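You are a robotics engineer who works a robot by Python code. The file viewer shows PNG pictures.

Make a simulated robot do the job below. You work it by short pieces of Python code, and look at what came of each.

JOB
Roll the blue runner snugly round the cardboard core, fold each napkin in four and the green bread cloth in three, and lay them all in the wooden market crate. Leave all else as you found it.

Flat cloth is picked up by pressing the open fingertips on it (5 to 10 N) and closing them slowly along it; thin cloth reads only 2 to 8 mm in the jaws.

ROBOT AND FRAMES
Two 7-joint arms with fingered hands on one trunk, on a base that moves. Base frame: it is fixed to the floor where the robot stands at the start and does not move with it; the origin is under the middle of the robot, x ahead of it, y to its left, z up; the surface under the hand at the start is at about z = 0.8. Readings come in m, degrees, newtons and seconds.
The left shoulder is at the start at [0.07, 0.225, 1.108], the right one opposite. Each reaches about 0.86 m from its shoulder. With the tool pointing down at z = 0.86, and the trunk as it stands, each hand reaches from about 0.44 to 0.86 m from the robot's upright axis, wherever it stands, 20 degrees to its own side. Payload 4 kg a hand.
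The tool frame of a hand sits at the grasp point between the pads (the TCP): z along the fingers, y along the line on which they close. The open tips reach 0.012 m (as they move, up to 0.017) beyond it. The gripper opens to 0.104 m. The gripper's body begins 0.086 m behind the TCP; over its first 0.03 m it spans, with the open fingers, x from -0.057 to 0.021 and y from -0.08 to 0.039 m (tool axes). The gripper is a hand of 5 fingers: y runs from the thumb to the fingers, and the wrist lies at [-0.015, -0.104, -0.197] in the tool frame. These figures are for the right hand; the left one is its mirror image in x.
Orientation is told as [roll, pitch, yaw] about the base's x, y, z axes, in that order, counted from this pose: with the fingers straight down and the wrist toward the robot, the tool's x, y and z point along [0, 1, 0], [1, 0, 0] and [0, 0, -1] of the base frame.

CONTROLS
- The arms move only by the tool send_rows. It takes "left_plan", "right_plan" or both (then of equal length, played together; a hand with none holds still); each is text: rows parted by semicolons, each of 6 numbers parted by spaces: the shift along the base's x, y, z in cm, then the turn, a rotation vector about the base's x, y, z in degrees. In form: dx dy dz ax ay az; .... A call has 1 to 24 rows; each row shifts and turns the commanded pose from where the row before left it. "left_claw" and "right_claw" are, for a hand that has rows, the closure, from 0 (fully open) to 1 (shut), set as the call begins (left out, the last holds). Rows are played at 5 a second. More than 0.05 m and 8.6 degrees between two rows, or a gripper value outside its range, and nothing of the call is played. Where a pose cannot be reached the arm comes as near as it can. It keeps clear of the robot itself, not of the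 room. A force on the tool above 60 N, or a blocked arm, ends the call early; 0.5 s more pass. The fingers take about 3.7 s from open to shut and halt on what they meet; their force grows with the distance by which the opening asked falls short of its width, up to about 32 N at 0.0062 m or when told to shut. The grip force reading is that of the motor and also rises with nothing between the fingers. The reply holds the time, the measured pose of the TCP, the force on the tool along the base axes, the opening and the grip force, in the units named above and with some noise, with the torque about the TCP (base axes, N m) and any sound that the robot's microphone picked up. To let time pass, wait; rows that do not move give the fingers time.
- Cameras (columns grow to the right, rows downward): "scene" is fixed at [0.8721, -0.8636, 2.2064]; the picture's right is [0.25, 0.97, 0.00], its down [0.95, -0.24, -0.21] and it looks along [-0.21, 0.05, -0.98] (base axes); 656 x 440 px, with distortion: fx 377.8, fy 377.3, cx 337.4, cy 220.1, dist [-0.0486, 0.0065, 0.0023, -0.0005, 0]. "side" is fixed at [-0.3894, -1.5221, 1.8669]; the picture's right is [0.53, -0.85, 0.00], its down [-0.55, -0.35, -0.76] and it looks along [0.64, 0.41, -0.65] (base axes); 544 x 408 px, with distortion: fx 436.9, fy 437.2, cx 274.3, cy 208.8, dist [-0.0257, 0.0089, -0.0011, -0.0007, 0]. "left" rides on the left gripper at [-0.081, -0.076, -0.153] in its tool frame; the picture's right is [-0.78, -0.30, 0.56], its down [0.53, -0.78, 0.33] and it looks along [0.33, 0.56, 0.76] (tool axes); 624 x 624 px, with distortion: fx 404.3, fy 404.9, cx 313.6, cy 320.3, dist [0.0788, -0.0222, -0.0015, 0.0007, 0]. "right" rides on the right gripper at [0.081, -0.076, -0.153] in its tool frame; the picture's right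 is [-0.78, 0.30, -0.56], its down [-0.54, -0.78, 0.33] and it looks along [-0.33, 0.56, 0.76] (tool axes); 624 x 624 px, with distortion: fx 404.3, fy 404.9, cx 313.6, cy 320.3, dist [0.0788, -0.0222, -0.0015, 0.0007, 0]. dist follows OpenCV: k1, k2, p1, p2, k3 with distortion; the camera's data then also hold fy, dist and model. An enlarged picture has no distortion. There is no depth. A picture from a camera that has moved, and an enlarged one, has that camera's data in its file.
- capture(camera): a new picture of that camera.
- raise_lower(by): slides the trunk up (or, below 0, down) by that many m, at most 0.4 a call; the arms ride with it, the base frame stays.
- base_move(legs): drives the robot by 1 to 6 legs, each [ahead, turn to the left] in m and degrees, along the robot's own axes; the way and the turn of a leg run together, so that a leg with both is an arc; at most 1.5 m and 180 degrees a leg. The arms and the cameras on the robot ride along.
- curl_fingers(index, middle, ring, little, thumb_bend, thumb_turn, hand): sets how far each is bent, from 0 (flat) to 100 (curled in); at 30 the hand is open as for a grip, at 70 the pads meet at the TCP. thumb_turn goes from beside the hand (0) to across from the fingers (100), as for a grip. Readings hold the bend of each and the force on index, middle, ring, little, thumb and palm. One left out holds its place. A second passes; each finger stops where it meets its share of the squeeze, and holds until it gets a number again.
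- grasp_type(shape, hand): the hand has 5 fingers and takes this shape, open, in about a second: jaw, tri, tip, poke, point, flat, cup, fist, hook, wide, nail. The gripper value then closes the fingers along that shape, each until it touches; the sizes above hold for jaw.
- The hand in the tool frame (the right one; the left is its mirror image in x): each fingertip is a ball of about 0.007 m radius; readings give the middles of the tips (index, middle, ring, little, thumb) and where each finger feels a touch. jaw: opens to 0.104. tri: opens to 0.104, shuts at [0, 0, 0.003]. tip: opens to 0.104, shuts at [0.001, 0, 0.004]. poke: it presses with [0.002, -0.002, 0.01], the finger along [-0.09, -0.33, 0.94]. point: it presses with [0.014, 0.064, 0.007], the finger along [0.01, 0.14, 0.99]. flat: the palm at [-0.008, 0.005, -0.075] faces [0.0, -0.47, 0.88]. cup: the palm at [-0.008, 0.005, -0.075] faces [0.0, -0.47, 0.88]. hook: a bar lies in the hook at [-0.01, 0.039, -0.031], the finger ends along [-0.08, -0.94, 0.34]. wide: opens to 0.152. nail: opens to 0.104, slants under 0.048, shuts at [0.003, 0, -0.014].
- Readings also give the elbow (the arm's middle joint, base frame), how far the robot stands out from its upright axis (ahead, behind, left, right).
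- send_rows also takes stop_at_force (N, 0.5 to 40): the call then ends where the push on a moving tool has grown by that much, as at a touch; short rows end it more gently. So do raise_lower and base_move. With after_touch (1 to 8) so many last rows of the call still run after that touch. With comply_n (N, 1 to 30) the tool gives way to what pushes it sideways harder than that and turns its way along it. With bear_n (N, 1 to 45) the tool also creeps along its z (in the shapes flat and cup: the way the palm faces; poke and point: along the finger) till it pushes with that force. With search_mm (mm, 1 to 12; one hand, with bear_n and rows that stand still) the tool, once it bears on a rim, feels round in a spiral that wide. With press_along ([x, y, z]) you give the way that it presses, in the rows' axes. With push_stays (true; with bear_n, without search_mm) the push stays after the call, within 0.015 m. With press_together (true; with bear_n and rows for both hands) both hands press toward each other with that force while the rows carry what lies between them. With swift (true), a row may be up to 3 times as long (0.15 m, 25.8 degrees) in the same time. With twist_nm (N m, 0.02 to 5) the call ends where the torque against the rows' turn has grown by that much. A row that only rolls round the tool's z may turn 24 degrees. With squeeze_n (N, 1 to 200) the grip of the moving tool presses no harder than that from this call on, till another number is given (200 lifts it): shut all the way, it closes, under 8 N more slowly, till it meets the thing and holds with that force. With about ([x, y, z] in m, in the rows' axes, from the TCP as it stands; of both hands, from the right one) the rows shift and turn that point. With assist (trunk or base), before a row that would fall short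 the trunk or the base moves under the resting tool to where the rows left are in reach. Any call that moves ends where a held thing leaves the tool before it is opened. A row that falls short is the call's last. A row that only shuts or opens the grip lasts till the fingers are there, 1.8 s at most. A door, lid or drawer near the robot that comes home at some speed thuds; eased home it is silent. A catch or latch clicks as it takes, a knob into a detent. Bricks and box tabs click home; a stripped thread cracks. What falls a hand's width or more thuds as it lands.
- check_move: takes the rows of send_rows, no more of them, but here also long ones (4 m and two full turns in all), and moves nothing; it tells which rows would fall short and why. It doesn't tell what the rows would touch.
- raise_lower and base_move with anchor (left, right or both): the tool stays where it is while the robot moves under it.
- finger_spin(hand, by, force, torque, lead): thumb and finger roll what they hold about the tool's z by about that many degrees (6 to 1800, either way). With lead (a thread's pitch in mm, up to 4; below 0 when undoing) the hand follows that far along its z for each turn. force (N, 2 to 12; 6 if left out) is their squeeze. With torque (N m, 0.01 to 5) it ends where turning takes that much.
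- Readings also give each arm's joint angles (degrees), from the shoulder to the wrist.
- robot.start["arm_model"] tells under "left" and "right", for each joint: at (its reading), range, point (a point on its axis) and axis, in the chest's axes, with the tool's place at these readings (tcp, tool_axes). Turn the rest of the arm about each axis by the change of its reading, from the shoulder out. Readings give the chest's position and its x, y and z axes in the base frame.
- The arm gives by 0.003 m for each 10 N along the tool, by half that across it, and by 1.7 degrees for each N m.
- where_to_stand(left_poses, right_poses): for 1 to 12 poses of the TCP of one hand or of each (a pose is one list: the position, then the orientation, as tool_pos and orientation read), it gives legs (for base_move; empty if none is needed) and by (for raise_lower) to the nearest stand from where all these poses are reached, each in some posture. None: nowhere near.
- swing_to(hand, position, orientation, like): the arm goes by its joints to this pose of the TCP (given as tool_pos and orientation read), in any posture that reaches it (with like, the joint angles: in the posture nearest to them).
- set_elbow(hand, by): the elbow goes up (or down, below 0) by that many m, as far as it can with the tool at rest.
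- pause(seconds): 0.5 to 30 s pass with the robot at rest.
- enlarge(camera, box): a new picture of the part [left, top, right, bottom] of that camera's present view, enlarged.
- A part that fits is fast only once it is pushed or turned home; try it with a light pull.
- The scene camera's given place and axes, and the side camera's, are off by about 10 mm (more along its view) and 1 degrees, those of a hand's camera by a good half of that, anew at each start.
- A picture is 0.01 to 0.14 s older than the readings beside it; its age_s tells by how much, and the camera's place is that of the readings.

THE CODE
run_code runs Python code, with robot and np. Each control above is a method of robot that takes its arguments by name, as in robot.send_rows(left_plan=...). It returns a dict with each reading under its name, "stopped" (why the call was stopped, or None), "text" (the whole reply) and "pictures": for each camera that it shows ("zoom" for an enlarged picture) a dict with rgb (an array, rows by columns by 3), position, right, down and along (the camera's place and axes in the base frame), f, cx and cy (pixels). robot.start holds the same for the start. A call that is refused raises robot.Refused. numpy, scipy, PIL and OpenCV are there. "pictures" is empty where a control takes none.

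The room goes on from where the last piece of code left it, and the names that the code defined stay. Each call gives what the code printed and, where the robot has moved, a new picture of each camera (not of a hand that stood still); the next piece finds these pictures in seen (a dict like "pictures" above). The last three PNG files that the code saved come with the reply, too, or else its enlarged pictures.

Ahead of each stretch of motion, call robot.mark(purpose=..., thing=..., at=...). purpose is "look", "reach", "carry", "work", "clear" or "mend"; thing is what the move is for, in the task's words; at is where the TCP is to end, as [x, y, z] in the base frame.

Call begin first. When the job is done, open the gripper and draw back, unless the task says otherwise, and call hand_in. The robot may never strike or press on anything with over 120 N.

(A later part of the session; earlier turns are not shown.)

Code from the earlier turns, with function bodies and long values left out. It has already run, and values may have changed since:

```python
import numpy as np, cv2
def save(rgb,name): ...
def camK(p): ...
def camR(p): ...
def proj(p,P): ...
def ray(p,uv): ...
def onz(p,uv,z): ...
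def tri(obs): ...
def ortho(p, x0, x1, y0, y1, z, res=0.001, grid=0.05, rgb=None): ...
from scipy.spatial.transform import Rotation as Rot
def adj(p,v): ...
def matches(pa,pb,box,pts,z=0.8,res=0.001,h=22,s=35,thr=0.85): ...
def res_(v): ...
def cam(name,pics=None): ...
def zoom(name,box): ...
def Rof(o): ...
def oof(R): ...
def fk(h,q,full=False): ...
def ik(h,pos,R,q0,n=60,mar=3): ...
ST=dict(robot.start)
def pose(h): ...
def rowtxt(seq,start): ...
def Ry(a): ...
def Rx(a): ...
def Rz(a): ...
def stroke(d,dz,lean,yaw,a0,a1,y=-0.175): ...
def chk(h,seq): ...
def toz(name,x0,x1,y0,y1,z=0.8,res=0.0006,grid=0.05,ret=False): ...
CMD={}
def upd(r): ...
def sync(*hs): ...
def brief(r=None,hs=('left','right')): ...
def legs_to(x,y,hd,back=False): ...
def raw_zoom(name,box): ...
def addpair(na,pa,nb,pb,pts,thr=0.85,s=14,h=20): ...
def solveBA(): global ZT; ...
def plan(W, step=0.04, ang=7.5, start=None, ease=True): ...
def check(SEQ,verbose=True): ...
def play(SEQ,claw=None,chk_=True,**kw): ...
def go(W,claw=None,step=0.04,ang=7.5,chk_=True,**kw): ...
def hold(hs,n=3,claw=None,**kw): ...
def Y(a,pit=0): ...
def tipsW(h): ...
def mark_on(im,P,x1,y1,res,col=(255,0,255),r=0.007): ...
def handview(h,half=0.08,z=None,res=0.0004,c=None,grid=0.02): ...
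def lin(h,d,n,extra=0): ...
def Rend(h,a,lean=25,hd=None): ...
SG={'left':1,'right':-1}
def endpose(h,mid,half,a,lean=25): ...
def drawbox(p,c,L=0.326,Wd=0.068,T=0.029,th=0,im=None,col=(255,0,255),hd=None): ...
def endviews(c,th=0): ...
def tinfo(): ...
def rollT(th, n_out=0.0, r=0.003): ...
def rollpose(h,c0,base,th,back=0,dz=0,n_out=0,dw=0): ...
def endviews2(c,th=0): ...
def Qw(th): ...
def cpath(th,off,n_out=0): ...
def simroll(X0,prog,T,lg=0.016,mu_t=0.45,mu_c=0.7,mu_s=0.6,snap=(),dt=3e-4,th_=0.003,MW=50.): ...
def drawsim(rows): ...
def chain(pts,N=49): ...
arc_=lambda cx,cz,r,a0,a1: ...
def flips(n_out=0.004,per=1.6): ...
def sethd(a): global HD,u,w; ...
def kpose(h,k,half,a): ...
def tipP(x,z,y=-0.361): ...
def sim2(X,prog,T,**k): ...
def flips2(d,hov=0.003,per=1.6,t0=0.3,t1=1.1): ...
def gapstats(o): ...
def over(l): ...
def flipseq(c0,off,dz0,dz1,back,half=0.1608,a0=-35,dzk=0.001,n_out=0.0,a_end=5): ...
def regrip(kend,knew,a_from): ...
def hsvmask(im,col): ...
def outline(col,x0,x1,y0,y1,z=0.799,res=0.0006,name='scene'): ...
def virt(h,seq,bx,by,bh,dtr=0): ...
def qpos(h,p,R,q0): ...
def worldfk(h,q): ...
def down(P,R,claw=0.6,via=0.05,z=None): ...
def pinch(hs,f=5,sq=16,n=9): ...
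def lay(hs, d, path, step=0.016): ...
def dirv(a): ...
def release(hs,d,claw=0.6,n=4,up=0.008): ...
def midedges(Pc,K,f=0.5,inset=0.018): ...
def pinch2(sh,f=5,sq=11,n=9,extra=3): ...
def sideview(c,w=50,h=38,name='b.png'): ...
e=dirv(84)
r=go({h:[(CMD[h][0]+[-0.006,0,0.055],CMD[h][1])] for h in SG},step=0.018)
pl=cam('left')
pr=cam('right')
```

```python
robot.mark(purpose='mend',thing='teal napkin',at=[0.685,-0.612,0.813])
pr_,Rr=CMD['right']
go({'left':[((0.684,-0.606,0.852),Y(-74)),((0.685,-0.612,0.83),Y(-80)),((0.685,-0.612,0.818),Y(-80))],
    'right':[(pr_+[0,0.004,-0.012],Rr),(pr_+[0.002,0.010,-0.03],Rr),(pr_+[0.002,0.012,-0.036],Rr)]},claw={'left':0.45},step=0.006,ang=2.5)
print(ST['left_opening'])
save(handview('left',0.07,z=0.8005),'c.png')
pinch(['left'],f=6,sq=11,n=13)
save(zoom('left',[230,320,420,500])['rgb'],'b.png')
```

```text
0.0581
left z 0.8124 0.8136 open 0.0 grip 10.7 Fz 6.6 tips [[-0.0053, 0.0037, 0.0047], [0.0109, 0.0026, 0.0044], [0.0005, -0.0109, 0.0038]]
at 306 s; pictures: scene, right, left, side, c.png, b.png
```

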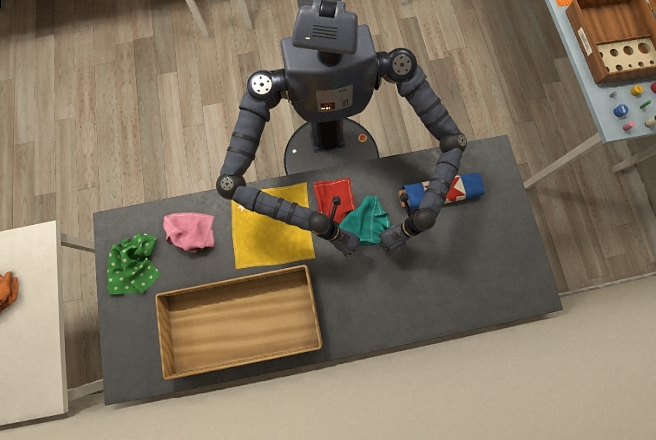

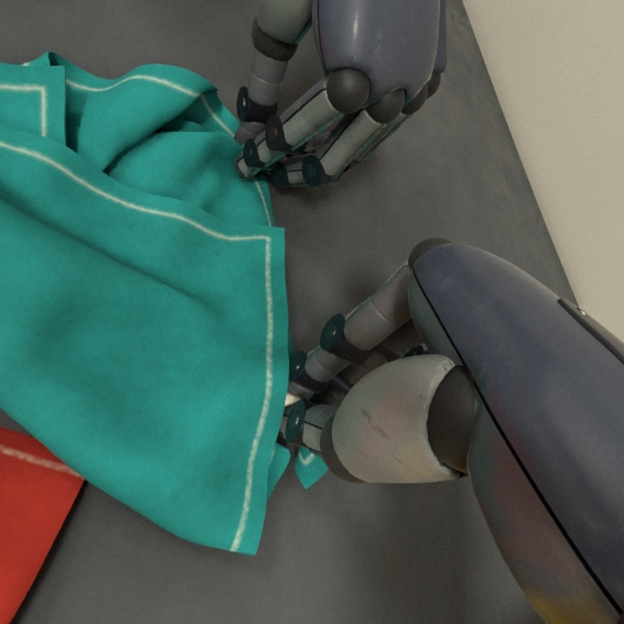

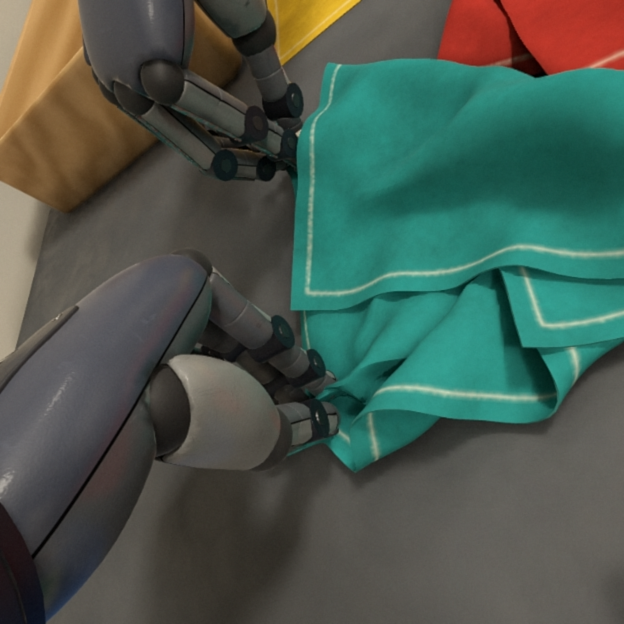

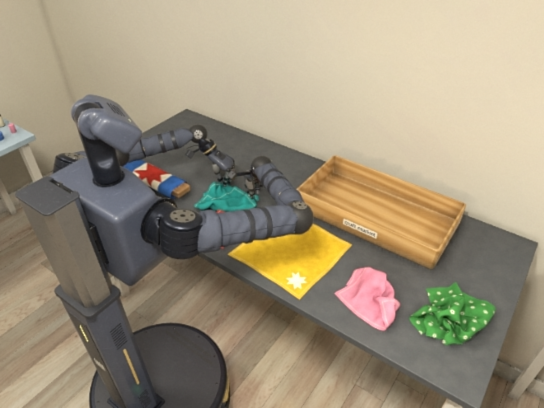

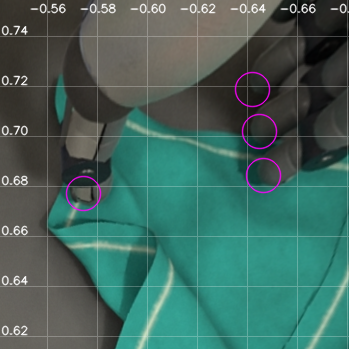

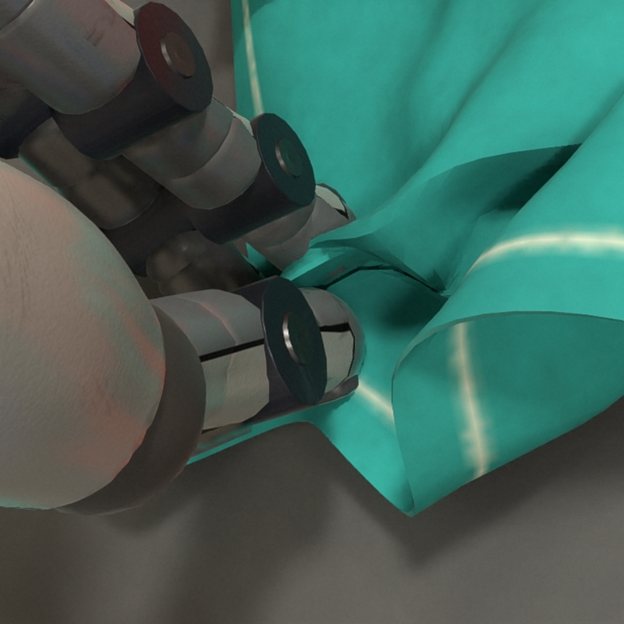

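```python
robot.mark(purpose='work',thing='teal napkin',at=[0.80,-0.68,1.115])
e=dirv(87)
def pair(x,z,sep,yl,yr,yc=-0.68,pit=0,e=dirv(87)):
    c=np.array([x,yc,z])
    return {'left':(c+e*sep/2,Y(yl,pit)),'right':(c-e*sep/2,Y(yr,pit))}
def seq(L): return {h:[a[h] for a in L] for h in L[0]}
r=go(seq([pair(0.685,0.88,0.148,-76,55,-0.683),pair(0.73,1.0,0.15,-66,52),pair(0.79,1.115,0.152,-55,48)]),step=0.03,ang=5);brief(r)
sideview([0.76,-0.68,0.96],75,60)
save(toz('scene',0.55,0.95,-0.95,-0.42,z=0.95,res=0.0007,grid=0.05),'a.png')
```

```text
l pos [0.7936, -0.6039, 1.1116] ori [0.0, 0.2, -55.4] F [0.3, -1.4, -0.5] open 0.0 grip 10.4 ff [0.0, 0.0, 0.0, 0.0, 0.0, 0.1]
r pos [0.7859, -0.7557, 1.1121] ori [0.3, 0.0, 47.8] F [0.9, 0.1, 0.5] open 0.0 grip 11.3 ff [0.0, 0.0, 0.1, 0.0, 0.0, 0.0]
   left joints allow a turn about the tool's z of : [20.0, -120.0]
   right joints allow a turn about the tool's z of : [100.0, -20.0]
at 309 s; pictures: scene, right, left, side, b.png, a.png
```

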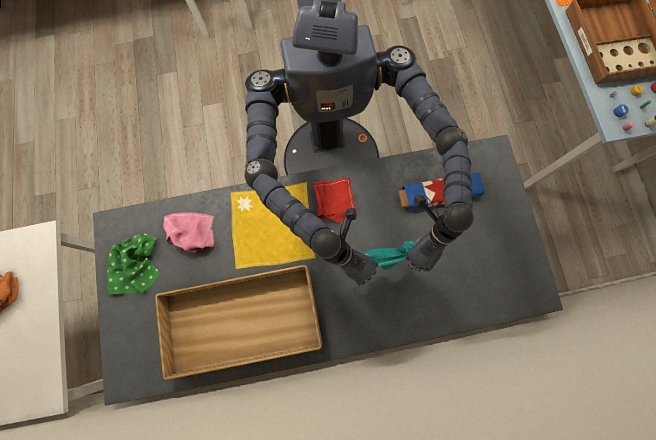

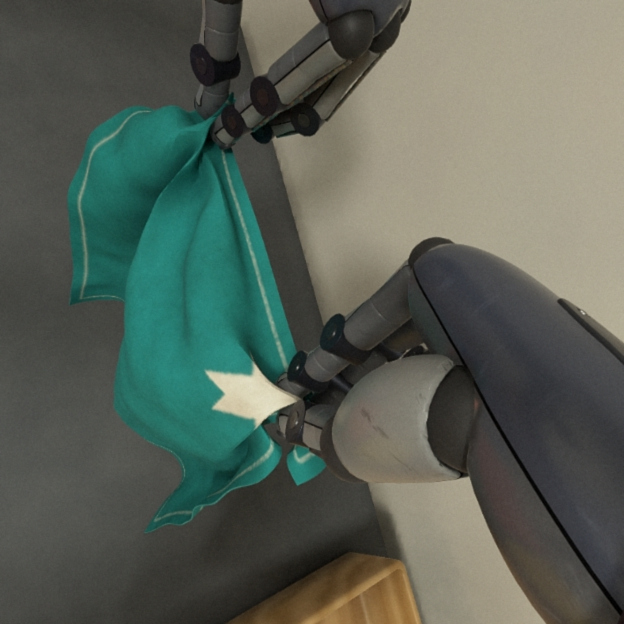

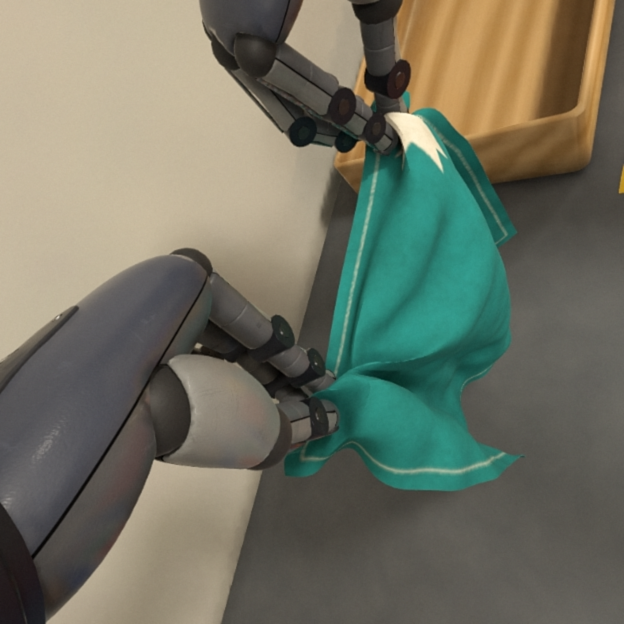

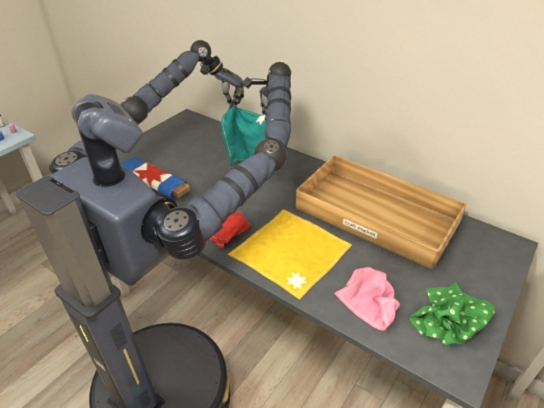

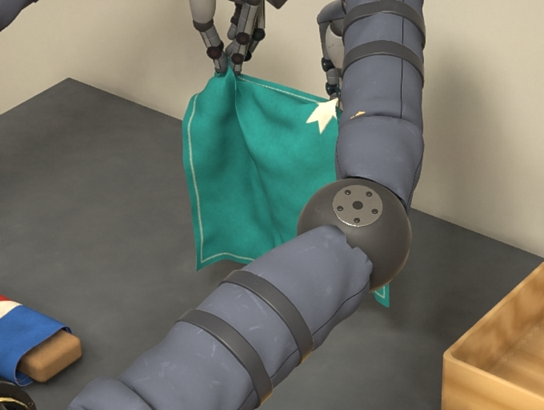

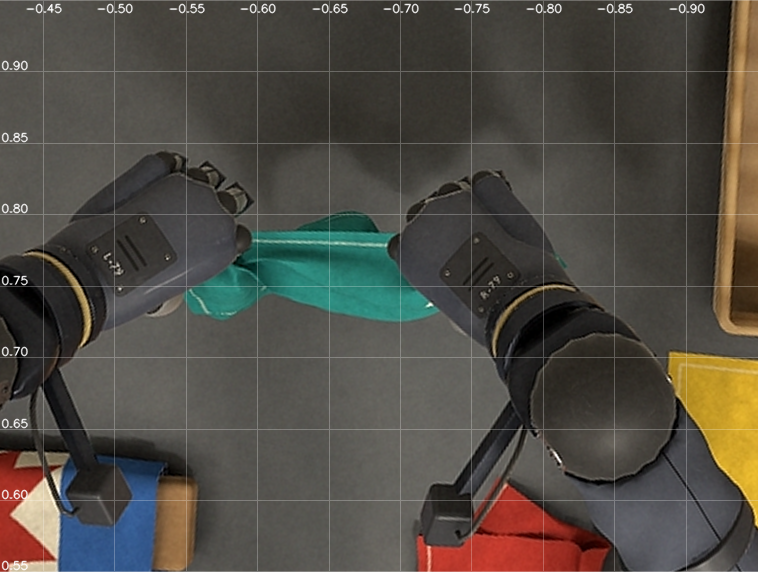

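```python
pl=cam('left');pr=cam('right')
print(tri([(pl,[523,456]),(pr,[70,304])]))
print(tri([(pl,[516,235]),(pr,[143,532])]))
print(tri([(pl,[285,476]),(pr,[232,95])]))
for x in (0.82,0.84,0.86):
    S=plan(seq([pair(x,1.10,0.152,-55,48),pair(x-0.02,1.078,0.152,-55,48)]));print(x,check(S))
```

```text
(array([ 0.74467624, -0.60763941,  0.85574219]), [0.0006268406222902187, 0.0006268406222902706])
(array([ 0.7602989 , -0.8139385 ,  0.87178601]), [0.00029329516064820123, 0.0002932951606484137])
(array([ 0.8204776 , -0.56446347,  1.08139122]), [0.0010353402750749809, 0.001035340275075015])
0.82 True
CHECK 4 rows: ['right hand would fall short: row 2 (row 2: the arm is stretched; short by 0.006 m and 0.0 degrees; another posture of the arm reaches the last pose; with assist the robot looks for a place from which the rows are in reach)']
0.84 False
CHECK 4 rows: ['left hand would fall short: row 2, 3 (row 2: the arm is stretched; short by 0.009 m and 0.0 degrees; another posture of the arm reaches the last pose; with assist the robot looks for a place from which the rows are in reach)', 'right hand would fall short: row 2, 3 (row 2: the arm is stretched; short by 0.018 m and 0.0 degrees; the last pose is in reach with the trunk moved by 0.05 m; with assist the robot looks for a place from which the rows are in reach)']
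0.86 False
at 312 s; pictures: scene, side
```

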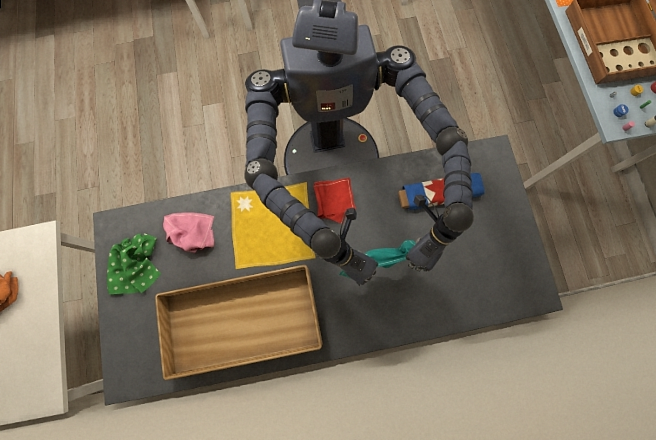

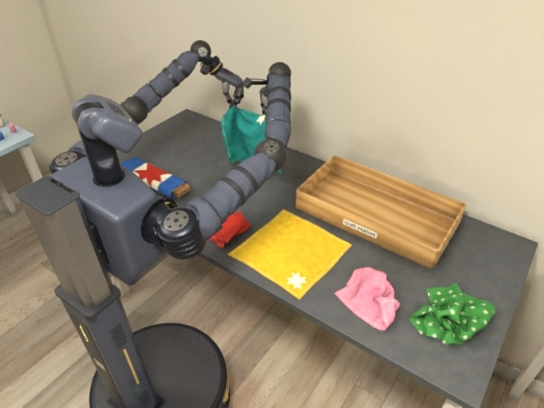

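```python
def pair(x,z,sep,yl,yr,yc=-0.68,lean=0,hd=-3):
    c=np.array([x,yc,z]);e=dirv(90+hd);L=Rot.from_rotvec(np.radians(lean)*e).as_matrix()
    return {'left':(c+e*sep/2,L@Y(yl)),'right':(c-e*sep/2,L@Y(yr))}
W=seq([pair(0.875,1.105,0.152,-80,70,lean=-40)])
S=plan(W,0.03,5);ok=check(S);print(ok)
if ok:
    robot.mark(purpose='work',thing='teal napkin',at=[0.875,-0.68,1.105])
    r=play(S);brief(r)
    sideview([0.82,-0.68,0.96],75,60)
    save(toz('scene',0.65,1.05,-0.95,-0.42,z=0.95,res=0.0007,grid=0.05),'a.png')
```

```text
True
l pos [0.8789, -0.604, 1.101] ori [39.3, -8.3, -82.8] F [-0.9, -3.1, 2.3] open 0.0 grip 11.1 ff [0.0, 0.0, 0.0, 0.0, 0.0, 0.0]
r pos [0.871, -0.7563, 1.1015] ori [-38.6, -10.8, 73.7] F [-1.6, 1.9, 0.6] open 0.0 grip 11.6 ff [0.0, 0.0, 0.0, 0.1, 0.0, 0.1]
   left joints allow a turn about the tool's z of : [30.0, -180.0]
   right joints allow a turn about the tool's z of : [150.0, -30.0]
at 315 s; pictures: scene, right, left, side, b.png, a.png
```

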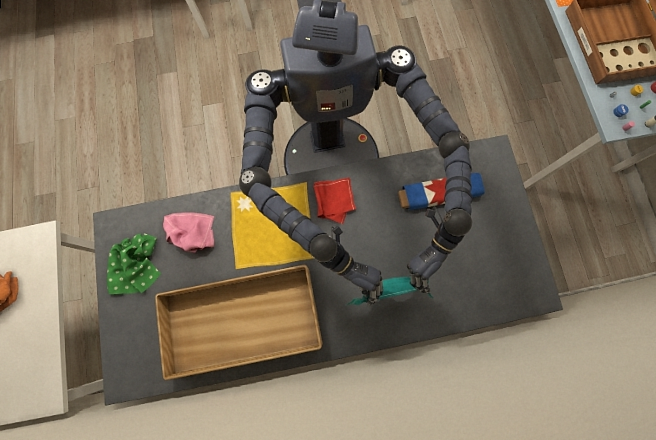

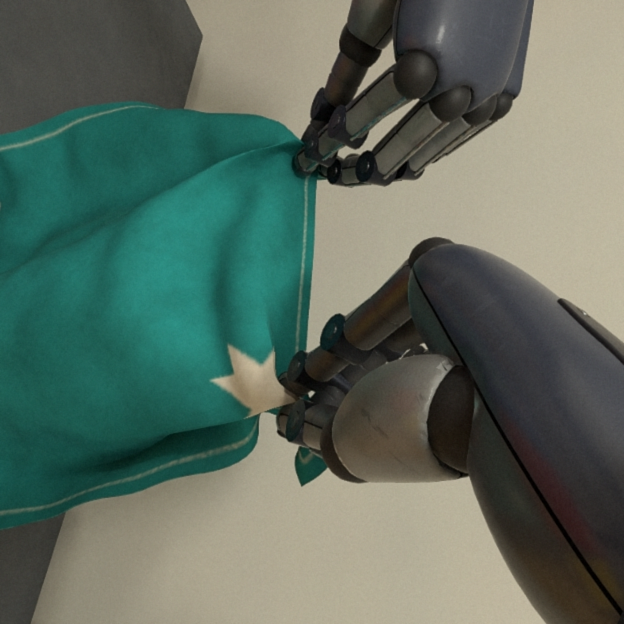

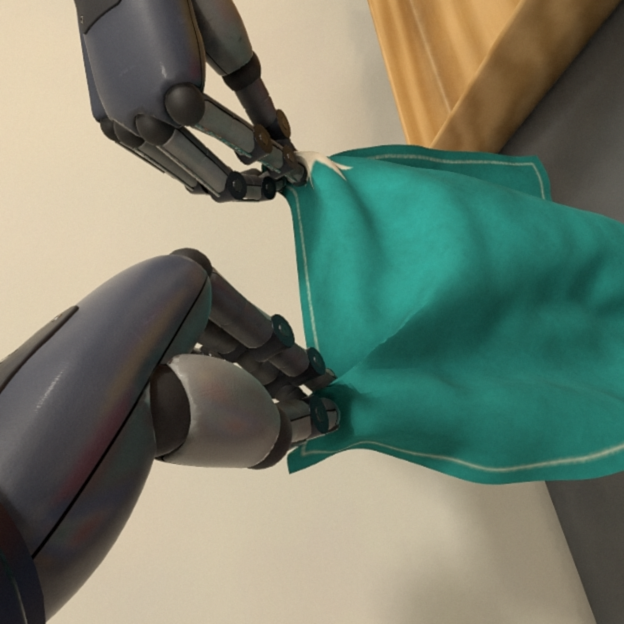

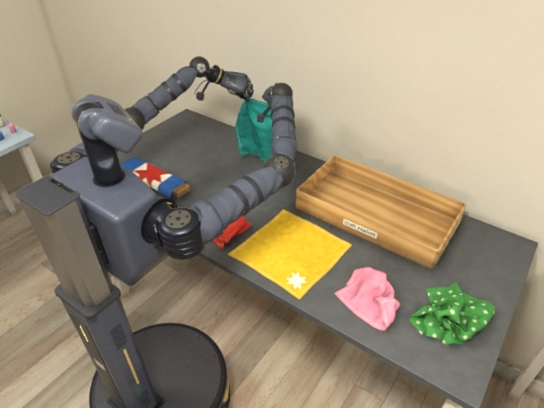

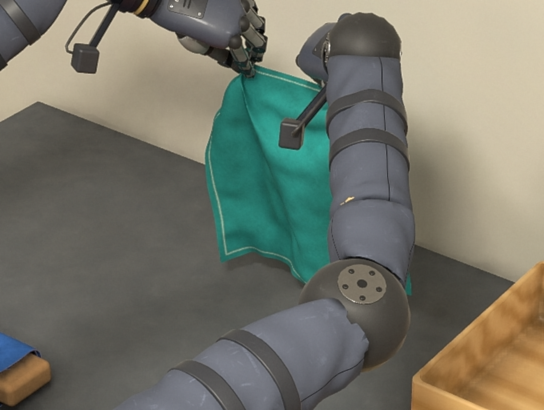

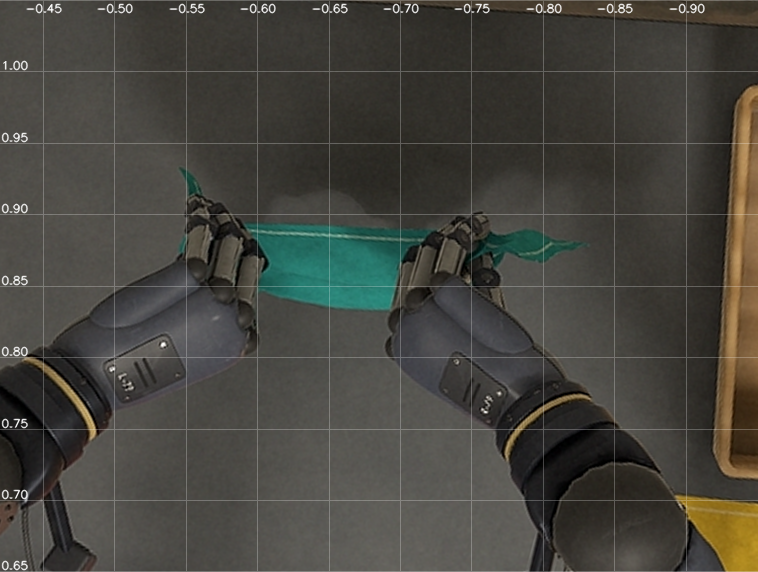

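```python
P_=[(0.885,1.082,-40),(0.85,1.064,-40),(0.79,1.044,-40),(0.72,1.018,-40),(0.655,0.985,-36),(0.615,0.958,-30)]
W=seq([pair(x,z,0.152,-82,72,lean=l) for x,z,l in P_])
robot.mark(purpose='work',thing='teal napkin',at=[0.615,-0.68,0.958])
r=go(W,step=0.022,ang=5);brief(r)
sideview([0.70,-0.68,0.86],65,50)
save(toz('scene',0.52,0.92,-0.90,-0.46,z=0.801,res=0.0005,grid=0.02),'a.png')
```

```text
l pos [0.6182, -0.603, 0.9539] ori [29.6, -5.2, -83.3] F [0.7, -4.2, 2.1] open 0.0 grip 10.9 ff [0.0, 0.1, 0.0, 0.0, 0.0, 0.0]
r pos [0.6099, -0.7558, 0.9547] ori [-28.9, -7.5, 73.5] F [-1.5, 2.0, 0.6] open 0.0 grip 10.9 ff [0.0, 0.0, 0.0, 0.0, 0.0, 0.1]
   left joints allow a turn about the tool's z of : [190.0, -130.0]
   right joints allow a turn about the tool's z of : [120.0, -200.0]
at 319 s; pictures: scene, right, left, side, b.png, a.png
```

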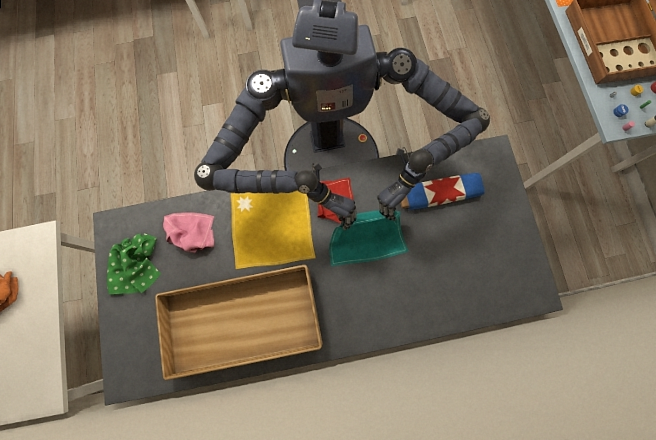

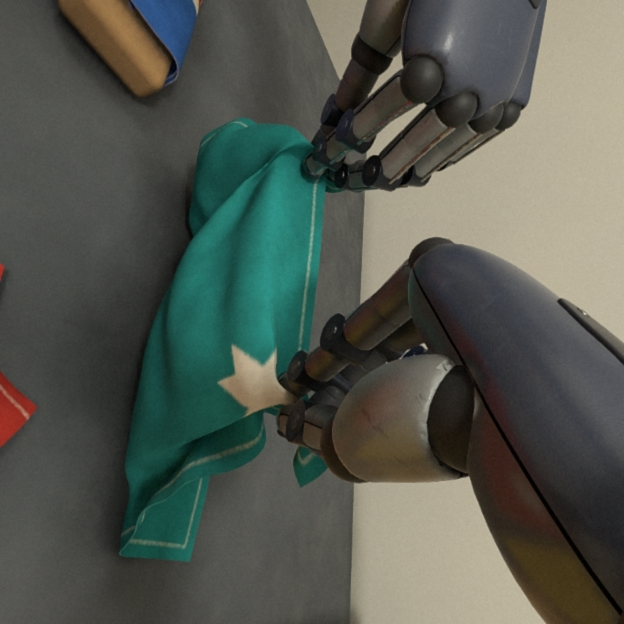

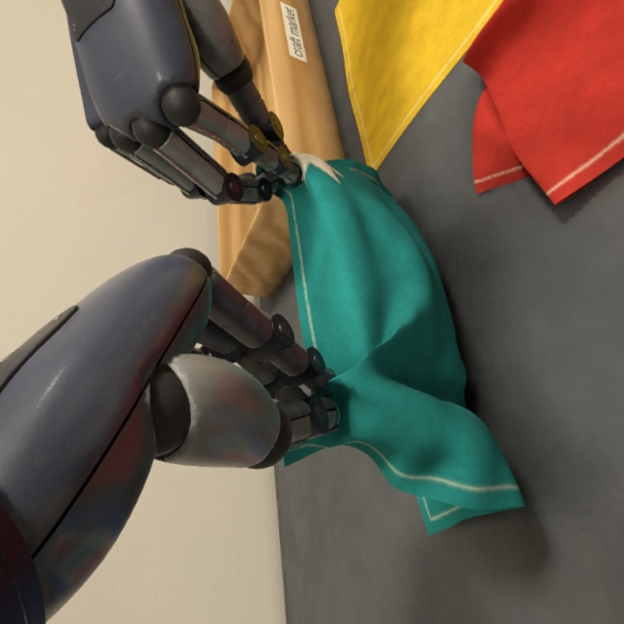

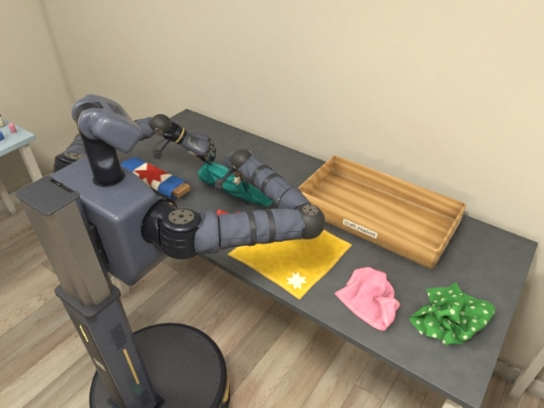

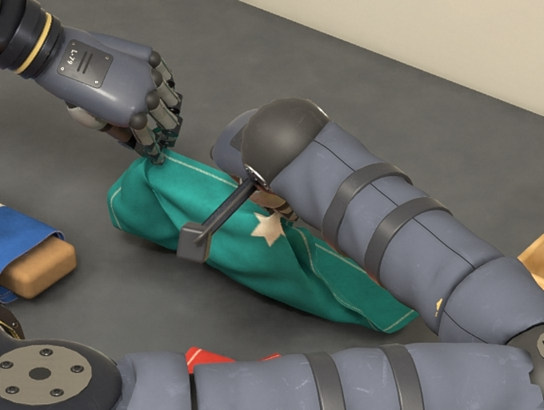

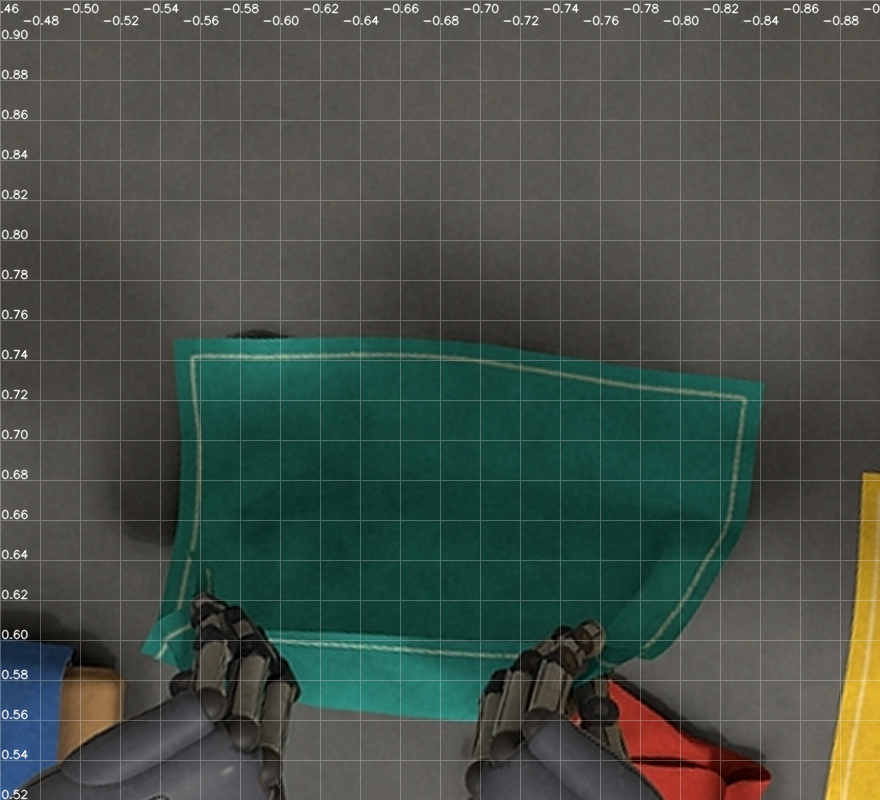

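```python
P_=[(0.592,0.932,-24,-0.694),(0.612,0.912,-18,-0.70),(0.66,0.888,-12,-0.703),(0.70,0.858,-7,-0.703),(0.717,0.838,-5,-0.703)]
W=seq([pair(x,z,0.155,-86,66,yc=yc,lean=l,hd=-5.5) for x,z,l,yc in P_])
robot.mark(purpose='work',thing='teal napkin',at=[0.717,-0.703,0.838])
r=go(W,step=0.016,ang=4);brief(r)
sideview([0.68,-0.69,0.83],55,42)
save(toz('scene',0.52,0.82,-0.90,-0.48,z=0.802,res=0.0005,grid=0.02),'a.png')
```

```text
l pos [0.723, -0.6253, 0.8339] ori [4.9, -0.8, -85.9] F [-0.7, -3.4, 0.3] open 0.0 grip 10.4 ff [0.0, 0.0, 0.0, 0.1, 0.1, 0.0]
r pos [0.7076, -0.7796, 0.8347] ori [-4.5, -1.6, 65.7] F [-0.3, 2.4, -0.8] open 0.0 grip 10.7 ff [0.1, 0.1, 0.0, 0.1, 0.0, 0.1]
   left joints allow a turn about the tool's z of : [60.0, -210.0]
   right joints allow a turn about the tool's z of : [190.0, -70.0]
at 322 s; pictures: scene, right, left, side, b.png, a.png
```

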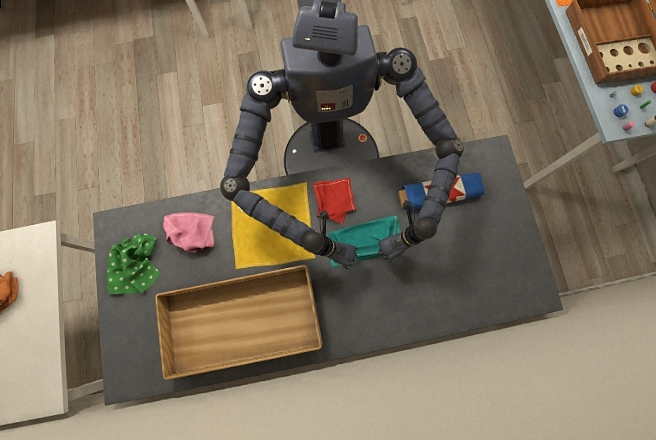

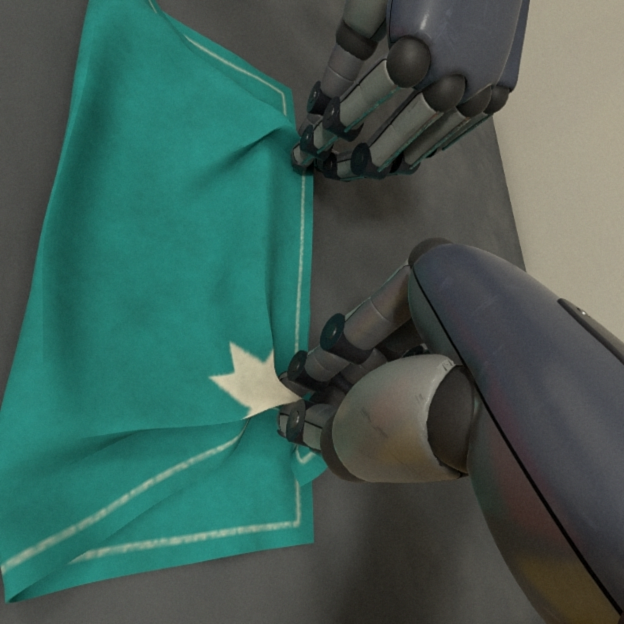

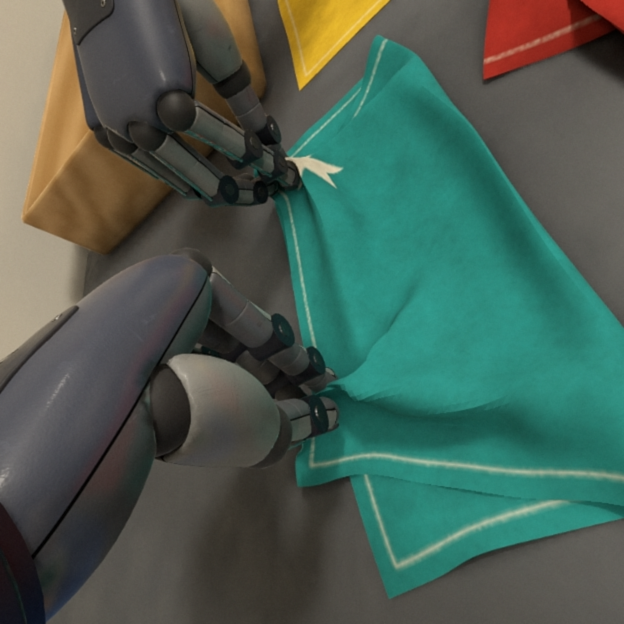

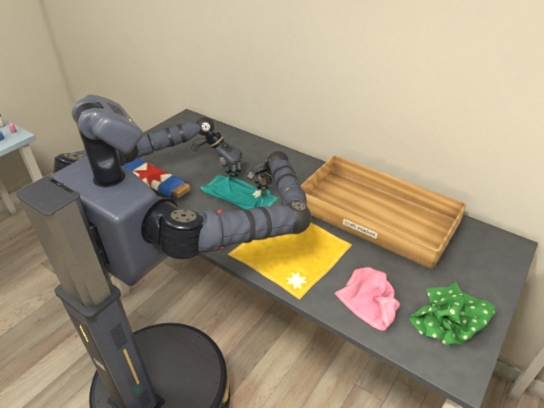

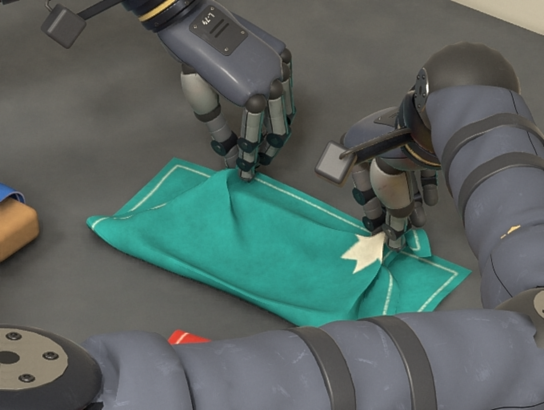

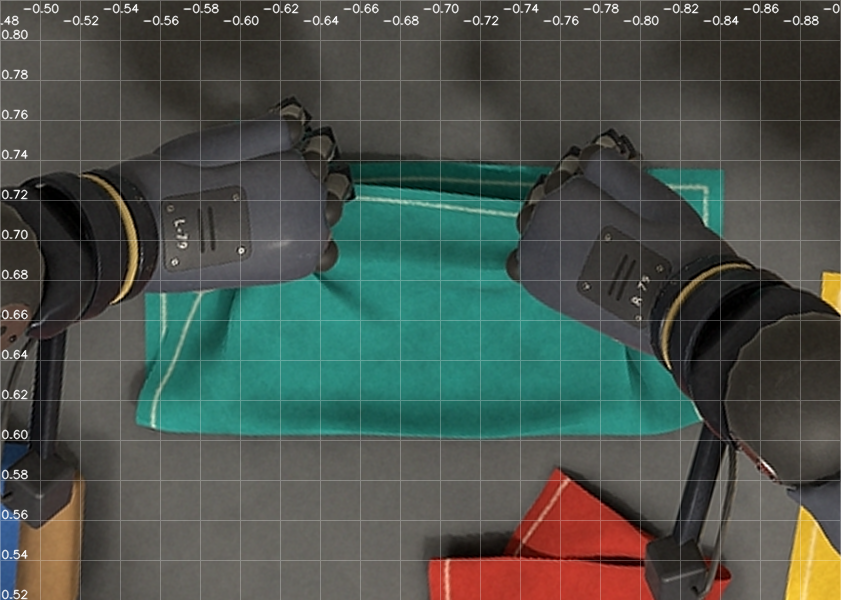

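```python
pl=cam('left');pr=cam('right')
print('lower L',onz(pl,[390,597],0.8005),onz(pl,[352,477],0.8005),'lower R',onz(pr,[313,543],0.8005))
print('upper L corner',onz(pl,[299,487],0.805),onz(pl,[299,487],0.815))
print(tri([(pl,[303,300]),(pr,[312,230])]))
save(np.hstack([zoom('left',[260,330,440,510])['rgb'],zoom('right',[220,370,380,530])['rgb']]),'a.png')
```

```text
lower L [[ 0.72929307 -0.54459499  0.8005    ]] [[ 0.73168253 -0.59307728  0.8005    ]] lower R [[ 0.73643692 -0.84029338  0.8005    ]]
upper L corner [[ 0.76189746 -0.59771309  0.805     ]] [[ 0.75369233 -0.59517233  0.815     ]]
(array([ 0.71996702, -0.68382764,  0.82620836]), [0.003597499827869369, 0.003597499827869324])
at 322 s; pictures: a.png
```

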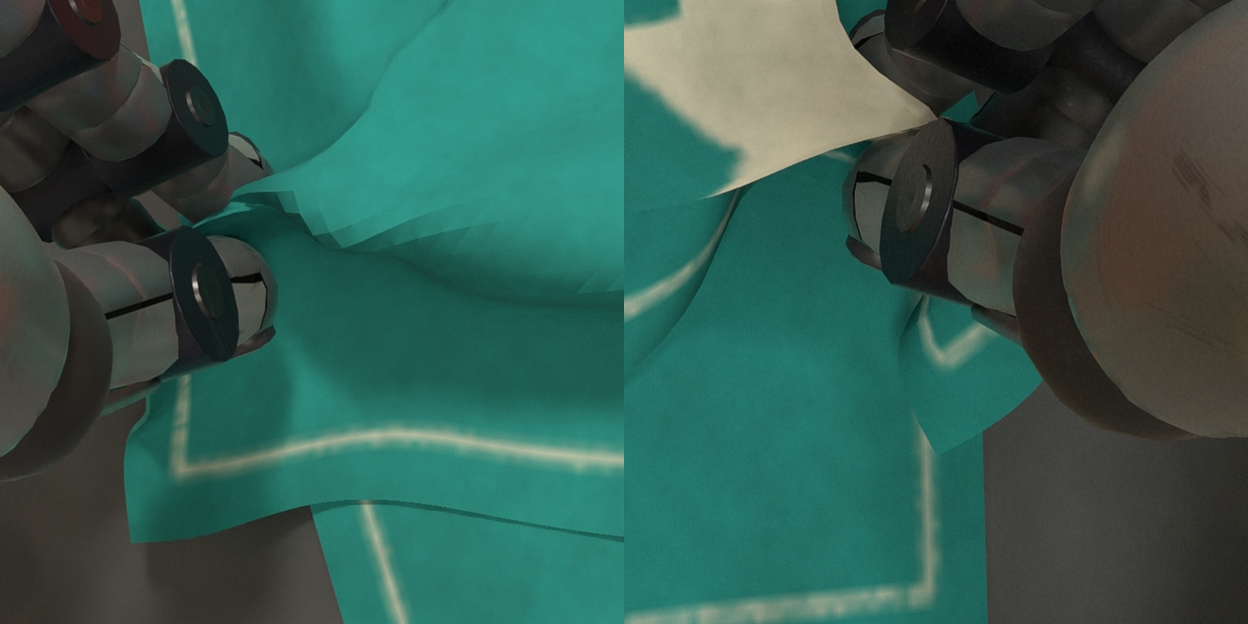

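```python
sync()
(pl_,Rl),(pr_,Rr)=CMD['left'],CMD['right']
robot.mark(purpose='work',thing='teal napkin',at=[0.722,-0.70,0.82])
go({'left':[((0.719,-0.623,0.8215),Y(-88))],'right':[((0.722,-0.778,0.8205),Y(72))]},step=0.006,ang=3)
brief()
robot.mark(purpose='clear',thing='teal napkin',at=[0.71,-0.58,0.86])
S={h:lin(h,-CMD[h][1][:,1]*0.030,11) for h in SG}
play(S,claw=0.42,chk_=False)
r=go({h:[(CMD[h][0]-CMD[h][1][:,1]*0.012+[0,0,0.012],CMD[h][1]),(CMD[h][0]-CMD[h][1][:,1]*0.02+[-0.01,0,0.06],CMD[h][1])] for h in SG},step=0.02);brief(r)
sideview([0.68,-0.69,0.83],55,42)
save(toz('scene',0.52,0.82,-0.90,-0.48,z=0.802,res=0.0005,grid=0.02),'a.png')
```

```text
l pos [0.7195, -0.6233, 0.8212] ori [-0.1, 0.1, -88.3] F [0.7, -3.9, 0.2] open 0.0 grip 11.2 ff [0.0, 0.0, 0.1, 0.0, 0.0, 0.0]
r pos [0.7219, -0.7779, 0.8207] ori [-0.1, 0.0, 72.1] F [0.7, 2.3, -0.7] open 0.0 grip 10.6 ff [0.0, 0.0, 0.0, 0.0, 0.0, 0.1]
l pos [0.7083, -0.5723, 0.8824] ori [0.0, 0.2, -88.3] F [0.8, -0.5, -0.4] open 0.0604 grip 0.2 ff [0.1, 0.1, 0.1, 0.0, 0.0, 0.1]
r pos [0.6981, -0.8268, 0.8804] ori [-0.2, 0.0, 72.1] F [0.6, -1.6, -1.0] open 0.0611 grip 0.0 ff [0.0, 0.0, 0.0, 0.1, 0.0, 0.1]
   left joints allow a turn about the tool's z of : [60.0, -230.0]
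   right joints allow a turn about the tool's z of : [210.0, -70.0]
at 327 s; pictures: scene, right, left, side, b.png, a.png
```

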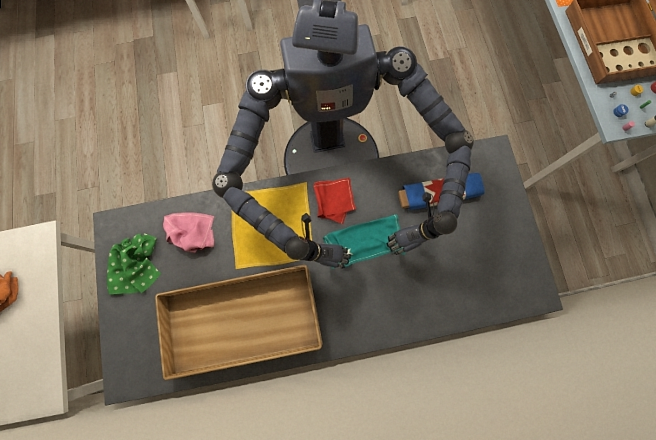

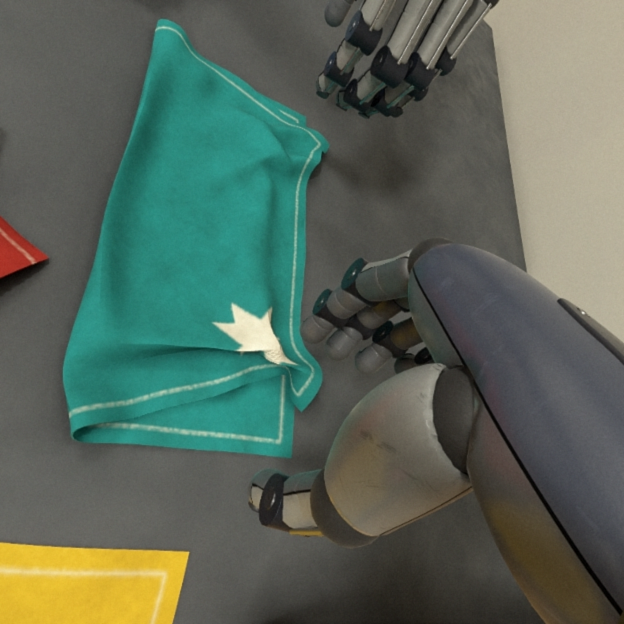

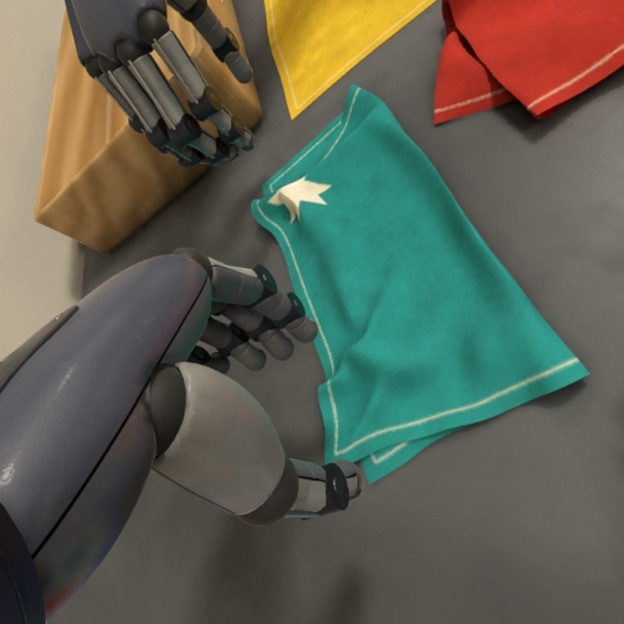

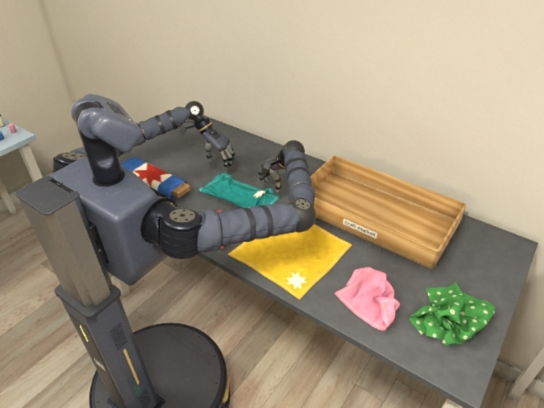

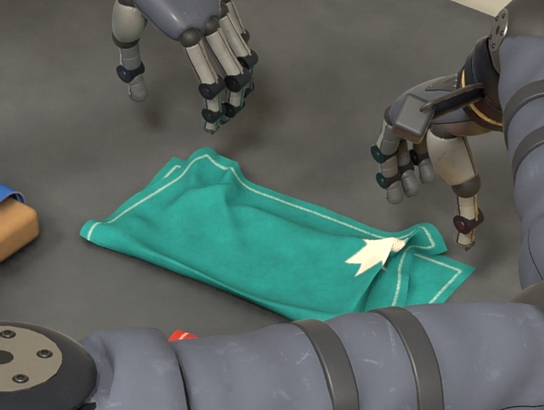

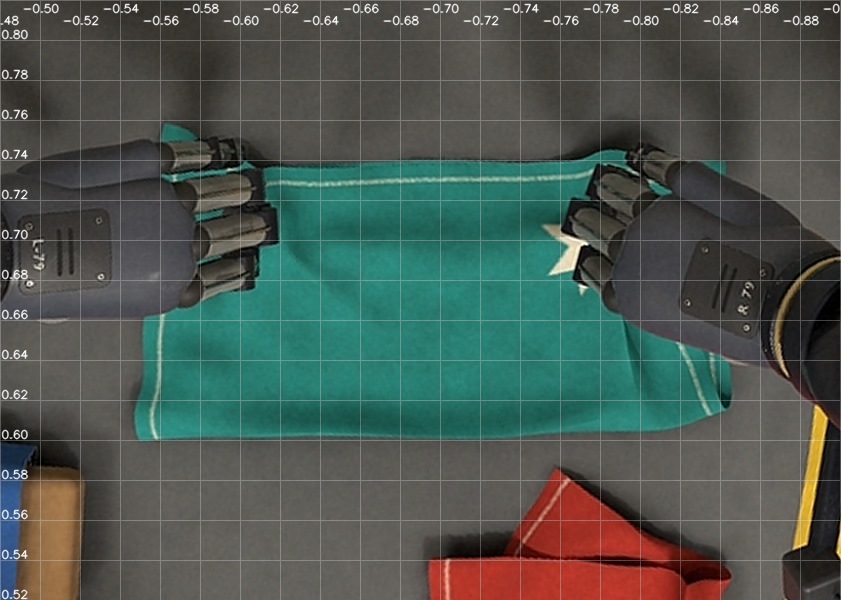

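```python
pl=cam('left');pr=cam('right')
save(np.hstack([zoom('right',[190,290,350,470])['rgb'],zoom('left',[240,140,350,250])['rgb']]),'a.png')
save(ortho(pr,0.58,0.78,-0.87,-0.72,0.803,0.0003,0.02),'b.png')
print(onz(pr,[[302,411],[322,385],[288,373],[292,457]],0.803))
save(ortho(pl,0.58,0.78,-0.68,-0.52,0.803,0.0003,0.02),'c.png')
```

```text
[[ 0.74559776 -0.81273468  0.803     ]
 [ 0.76072857 -0.79239682  0.803     ]
 [ 0.73301199 -0.78961246  0.803     ]
 [ 0.74023891 -0.84162546  0.803     ]]
at 327 s; pictures: a.png, b.png, c.png
```

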